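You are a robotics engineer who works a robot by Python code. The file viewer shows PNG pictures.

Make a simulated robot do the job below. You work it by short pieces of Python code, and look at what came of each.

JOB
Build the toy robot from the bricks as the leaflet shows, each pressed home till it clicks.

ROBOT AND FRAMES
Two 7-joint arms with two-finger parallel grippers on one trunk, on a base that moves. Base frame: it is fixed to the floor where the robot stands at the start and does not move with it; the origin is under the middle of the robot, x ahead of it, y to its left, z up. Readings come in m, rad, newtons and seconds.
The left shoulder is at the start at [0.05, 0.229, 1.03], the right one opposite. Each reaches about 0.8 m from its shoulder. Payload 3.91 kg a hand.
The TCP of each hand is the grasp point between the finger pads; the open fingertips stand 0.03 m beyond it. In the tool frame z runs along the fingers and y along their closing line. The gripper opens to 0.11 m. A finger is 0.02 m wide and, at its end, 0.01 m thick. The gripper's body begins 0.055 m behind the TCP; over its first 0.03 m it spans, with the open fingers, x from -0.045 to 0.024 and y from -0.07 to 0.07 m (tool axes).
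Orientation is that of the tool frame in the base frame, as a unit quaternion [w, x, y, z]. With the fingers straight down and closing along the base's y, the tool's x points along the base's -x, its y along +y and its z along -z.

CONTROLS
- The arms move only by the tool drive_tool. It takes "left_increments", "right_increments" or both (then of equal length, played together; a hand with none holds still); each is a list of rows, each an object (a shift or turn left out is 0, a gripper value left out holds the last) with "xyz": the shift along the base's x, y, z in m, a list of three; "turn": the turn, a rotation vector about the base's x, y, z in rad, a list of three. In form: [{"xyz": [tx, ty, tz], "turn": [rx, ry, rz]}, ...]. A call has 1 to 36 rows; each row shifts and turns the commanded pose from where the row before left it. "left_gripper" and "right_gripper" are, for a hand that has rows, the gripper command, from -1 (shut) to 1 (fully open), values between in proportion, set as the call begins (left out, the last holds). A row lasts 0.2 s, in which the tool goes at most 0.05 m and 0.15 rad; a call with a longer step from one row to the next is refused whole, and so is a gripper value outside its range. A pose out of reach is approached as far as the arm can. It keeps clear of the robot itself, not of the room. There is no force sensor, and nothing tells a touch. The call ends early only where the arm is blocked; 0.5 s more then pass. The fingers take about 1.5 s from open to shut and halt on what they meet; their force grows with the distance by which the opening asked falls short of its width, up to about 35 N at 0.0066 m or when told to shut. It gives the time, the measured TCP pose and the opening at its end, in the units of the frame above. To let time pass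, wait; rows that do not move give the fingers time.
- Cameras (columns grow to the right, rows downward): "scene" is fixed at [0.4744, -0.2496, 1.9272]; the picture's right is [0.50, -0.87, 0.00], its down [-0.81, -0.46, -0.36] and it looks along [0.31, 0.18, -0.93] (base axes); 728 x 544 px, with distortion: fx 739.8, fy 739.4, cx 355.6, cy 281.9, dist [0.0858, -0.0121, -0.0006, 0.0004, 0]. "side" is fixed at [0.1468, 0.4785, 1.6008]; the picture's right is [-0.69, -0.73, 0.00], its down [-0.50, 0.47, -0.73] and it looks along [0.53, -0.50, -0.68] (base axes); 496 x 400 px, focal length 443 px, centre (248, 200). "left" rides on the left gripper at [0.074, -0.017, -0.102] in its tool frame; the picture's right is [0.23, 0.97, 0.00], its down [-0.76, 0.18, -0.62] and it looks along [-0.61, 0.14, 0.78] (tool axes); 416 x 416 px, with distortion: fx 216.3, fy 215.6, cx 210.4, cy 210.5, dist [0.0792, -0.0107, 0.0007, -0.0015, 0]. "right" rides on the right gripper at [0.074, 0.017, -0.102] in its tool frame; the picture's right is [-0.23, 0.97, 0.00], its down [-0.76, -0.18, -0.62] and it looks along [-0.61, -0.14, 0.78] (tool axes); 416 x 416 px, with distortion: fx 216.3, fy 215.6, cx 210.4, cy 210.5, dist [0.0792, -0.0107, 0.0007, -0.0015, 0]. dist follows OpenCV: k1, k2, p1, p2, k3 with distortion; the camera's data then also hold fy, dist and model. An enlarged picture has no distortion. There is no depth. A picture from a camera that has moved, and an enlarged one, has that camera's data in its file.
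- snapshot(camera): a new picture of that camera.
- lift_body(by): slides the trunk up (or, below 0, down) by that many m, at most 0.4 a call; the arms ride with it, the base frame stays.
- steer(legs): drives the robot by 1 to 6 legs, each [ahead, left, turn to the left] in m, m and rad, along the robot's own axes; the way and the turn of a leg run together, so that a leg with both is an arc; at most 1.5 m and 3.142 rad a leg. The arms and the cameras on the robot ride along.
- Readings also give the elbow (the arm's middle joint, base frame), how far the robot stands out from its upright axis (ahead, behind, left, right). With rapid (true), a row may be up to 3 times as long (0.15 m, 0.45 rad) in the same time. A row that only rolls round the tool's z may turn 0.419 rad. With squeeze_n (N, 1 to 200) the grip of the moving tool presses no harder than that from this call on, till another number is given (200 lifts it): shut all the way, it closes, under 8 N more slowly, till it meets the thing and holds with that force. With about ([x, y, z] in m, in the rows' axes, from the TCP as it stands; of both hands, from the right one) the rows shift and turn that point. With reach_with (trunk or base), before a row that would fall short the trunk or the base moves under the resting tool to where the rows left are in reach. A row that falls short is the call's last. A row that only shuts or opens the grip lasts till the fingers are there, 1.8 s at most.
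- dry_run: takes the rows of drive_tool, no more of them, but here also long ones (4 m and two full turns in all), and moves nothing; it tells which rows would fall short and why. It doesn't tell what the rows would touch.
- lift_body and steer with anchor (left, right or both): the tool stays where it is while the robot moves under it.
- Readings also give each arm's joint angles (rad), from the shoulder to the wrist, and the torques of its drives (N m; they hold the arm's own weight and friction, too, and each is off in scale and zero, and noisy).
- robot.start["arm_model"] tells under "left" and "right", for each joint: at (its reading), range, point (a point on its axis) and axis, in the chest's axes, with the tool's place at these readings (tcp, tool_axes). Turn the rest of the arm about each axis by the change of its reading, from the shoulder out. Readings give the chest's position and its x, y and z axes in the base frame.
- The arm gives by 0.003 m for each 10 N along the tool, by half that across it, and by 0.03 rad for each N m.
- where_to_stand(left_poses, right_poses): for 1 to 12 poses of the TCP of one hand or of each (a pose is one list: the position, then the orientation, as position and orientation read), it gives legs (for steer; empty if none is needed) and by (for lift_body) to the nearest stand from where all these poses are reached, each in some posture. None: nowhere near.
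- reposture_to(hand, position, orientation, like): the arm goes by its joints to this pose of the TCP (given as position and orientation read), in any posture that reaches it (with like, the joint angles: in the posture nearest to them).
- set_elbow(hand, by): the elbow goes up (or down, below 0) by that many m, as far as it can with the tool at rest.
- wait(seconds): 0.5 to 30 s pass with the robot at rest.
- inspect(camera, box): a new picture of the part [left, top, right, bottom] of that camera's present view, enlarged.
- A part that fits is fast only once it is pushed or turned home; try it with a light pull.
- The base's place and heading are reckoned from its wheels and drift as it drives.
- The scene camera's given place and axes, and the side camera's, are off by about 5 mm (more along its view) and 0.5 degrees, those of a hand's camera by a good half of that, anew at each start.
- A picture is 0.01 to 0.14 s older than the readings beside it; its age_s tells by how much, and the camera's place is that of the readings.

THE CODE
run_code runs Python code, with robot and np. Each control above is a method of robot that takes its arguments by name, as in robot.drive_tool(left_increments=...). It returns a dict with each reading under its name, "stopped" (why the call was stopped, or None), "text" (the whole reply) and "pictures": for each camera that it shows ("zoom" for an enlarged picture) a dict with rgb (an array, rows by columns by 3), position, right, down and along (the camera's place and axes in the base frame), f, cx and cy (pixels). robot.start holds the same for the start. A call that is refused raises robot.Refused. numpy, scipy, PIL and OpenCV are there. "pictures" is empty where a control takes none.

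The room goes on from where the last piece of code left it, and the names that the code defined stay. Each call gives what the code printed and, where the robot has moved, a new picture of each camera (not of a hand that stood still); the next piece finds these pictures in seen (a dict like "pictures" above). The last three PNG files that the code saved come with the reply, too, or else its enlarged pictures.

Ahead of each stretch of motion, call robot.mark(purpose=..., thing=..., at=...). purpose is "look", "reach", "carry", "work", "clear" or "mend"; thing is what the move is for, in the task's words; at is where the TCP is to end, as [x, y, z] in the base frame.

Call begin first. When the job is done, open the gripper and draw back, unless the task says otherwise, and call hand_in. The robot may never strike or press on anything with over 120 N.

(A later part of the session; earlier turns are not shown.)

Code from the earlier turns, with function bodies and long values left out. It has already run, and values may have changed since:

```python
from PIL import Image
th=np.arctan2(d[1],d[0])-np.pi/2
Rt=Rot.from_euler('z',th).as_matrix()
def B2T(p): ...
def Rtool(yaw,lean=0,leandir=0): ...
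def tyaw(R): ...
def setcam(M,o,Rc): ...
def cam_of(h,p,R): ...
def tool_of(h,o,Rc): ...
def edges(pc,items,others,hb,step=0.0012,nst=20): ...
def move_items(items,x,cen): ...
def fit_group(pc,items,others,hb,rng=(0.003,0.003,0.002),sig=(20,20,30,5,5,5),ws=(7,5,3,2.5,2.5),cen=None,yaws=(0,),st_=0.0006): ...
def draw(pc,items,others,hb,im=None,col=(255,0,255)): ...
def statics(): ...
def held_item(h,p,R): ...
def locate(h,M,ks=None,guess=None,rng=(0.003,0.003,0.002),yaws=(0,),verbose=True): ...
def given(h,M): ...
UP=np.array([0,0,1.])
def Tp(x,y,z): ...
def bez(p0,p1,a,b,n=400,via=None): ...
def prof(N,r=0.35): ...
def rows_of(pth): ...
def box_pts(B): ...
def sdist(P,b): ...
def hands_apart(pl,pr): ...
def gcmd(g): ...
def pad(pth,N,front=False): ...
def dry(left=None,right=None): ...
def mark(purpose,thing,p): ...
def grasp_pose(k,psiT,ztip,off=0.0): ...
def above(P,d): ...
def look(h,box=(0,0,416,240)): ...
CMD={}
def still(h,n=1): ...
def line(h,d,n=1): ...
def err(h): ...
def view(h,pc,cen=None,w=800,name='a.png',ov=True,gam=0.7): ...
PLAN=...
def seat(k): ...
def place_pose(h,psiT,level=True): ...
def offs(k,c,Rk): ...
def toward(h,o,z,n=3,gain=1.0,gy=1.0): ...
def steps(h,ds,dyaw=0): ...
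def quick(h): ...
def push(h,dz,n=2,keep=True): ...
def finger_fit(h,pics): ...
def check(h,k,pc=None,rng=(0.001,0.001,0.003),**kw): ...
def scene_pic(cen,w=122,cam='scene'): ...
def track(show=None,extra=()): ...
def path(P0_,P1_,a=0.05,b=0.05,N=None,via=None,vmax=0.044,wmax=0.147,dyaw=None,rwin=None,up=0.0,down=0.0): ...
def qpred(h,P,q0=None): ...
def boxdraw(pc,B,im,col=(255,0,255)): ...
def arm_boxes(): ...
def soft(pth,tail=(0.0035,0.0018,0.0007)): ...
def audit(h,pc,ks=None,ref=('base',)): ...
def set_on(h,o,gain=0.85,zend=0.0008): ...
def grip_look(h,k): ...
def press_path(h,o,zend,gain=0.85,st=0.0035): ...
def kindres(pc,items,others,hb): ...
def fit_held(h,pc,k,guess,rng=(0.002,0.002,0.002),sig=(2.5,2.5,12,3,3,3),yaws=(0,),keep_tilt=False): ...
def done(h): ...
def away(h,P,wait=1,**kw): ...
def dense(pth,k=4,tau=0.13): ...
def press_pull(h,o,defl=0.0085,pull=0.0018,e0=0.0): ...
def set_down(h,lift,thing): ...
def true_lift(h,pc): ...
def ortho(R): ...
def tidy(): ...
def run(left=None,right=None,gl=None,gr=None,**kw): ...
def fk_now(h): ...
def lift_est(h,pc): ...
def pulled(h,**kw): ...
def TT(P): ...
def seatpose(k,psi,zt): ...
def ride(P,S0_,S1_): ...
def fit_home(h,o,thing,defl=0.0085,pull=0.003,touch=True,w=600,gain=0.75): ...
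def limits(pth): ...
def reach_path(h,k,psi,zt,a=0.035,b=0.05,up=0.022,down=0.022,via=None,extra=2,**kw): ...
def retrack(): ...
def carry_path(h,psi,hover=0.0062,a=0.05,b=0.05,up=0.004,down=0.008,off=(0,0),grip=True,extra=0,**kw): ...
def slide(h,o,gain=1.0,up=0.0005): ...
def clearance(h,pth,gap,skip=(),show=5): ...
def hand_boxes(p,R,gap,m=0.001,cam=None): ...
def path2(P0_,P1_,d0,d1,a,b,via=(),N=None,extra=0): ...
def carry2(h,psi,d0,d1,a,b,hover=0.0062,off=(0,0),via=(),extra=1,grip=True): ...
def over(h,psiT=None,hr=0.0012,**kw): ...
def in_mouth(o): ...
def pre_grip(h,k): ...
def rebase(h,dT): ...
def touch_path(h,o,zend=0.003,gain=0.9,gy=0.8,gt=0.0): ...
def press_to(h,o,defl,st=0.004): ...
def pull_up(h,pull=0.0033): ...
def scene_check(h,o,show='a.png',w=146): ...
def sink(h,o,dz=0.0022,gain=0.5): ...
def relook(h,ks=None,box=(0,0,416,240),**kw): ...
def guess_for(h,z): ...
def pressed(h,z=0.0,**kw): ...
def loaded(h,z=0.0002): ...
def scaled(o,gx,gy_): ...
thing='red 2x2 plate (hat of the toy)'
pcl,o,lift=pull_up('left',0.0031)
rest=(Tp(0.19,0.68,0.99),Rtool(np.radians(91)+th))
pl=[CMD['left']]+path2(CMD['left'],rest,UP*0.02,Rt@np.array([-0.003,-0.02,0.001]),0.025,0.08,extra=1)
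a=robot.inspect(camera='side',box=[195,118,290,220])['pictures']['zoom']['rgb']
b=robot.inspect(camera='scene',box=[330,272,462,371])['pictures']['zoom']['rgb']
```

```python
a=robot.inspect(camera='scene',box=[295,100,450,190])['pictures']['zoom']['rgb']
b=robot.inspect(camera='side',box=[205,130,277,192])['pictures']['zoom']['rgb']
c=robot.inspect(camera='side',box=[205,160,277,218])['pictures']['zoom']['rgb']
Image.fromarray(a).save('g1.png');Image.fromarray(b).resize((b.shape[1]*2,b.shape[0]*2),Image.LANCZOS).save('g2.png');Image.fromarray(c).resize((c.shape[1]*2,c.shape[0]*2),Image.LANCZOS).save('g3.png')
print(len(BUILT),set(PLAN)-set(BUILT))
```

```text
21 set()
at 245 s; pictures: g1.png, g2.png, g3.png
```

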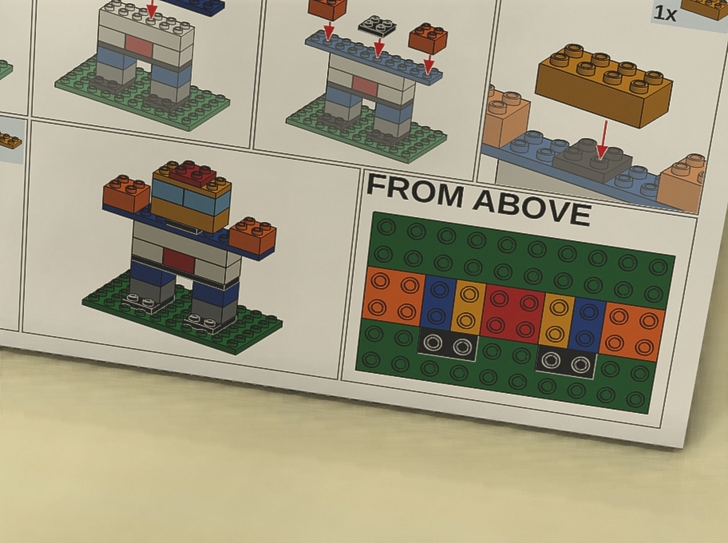

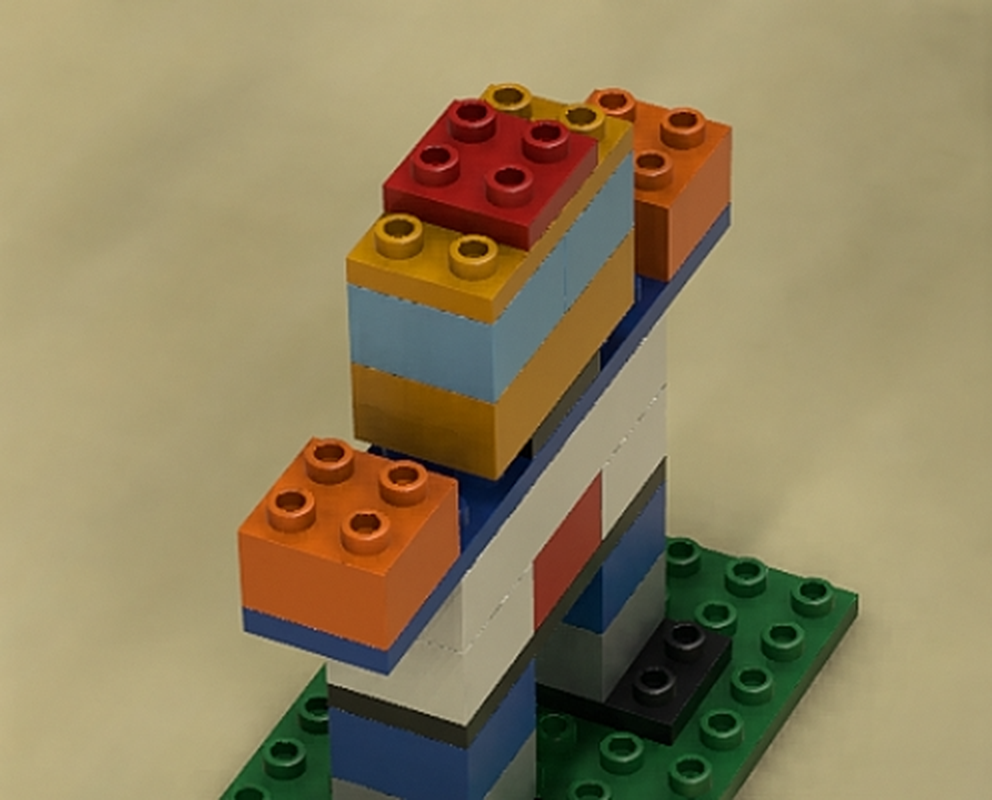

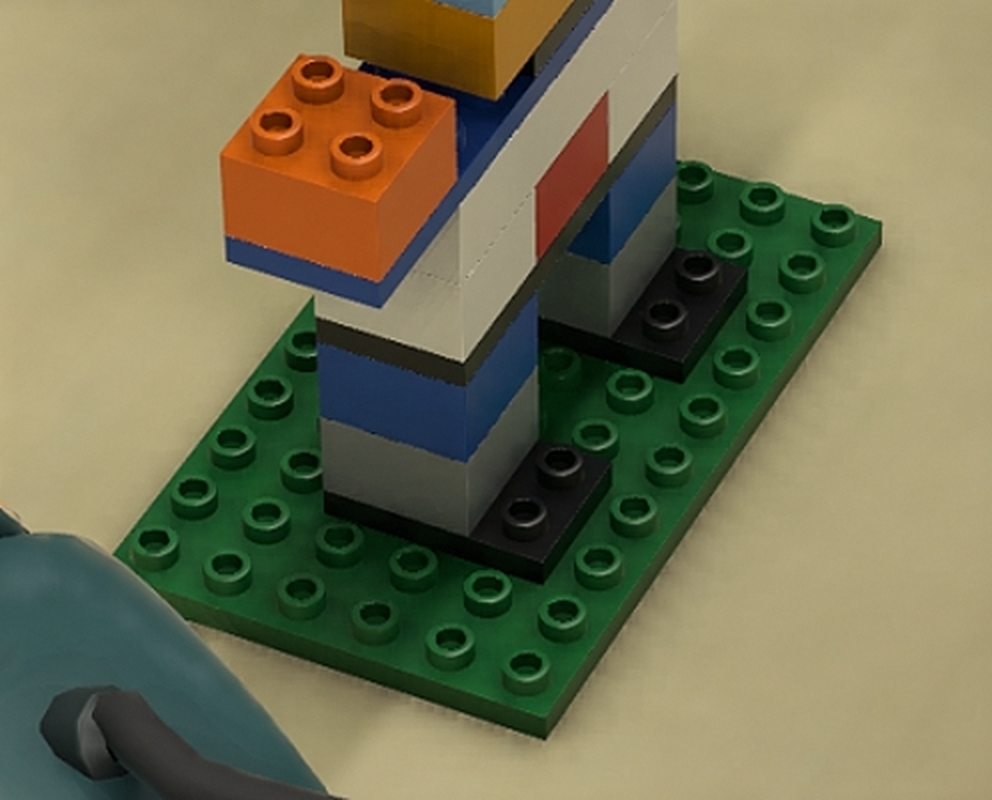

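Request:
hand_in()

```text
Handed in.
```

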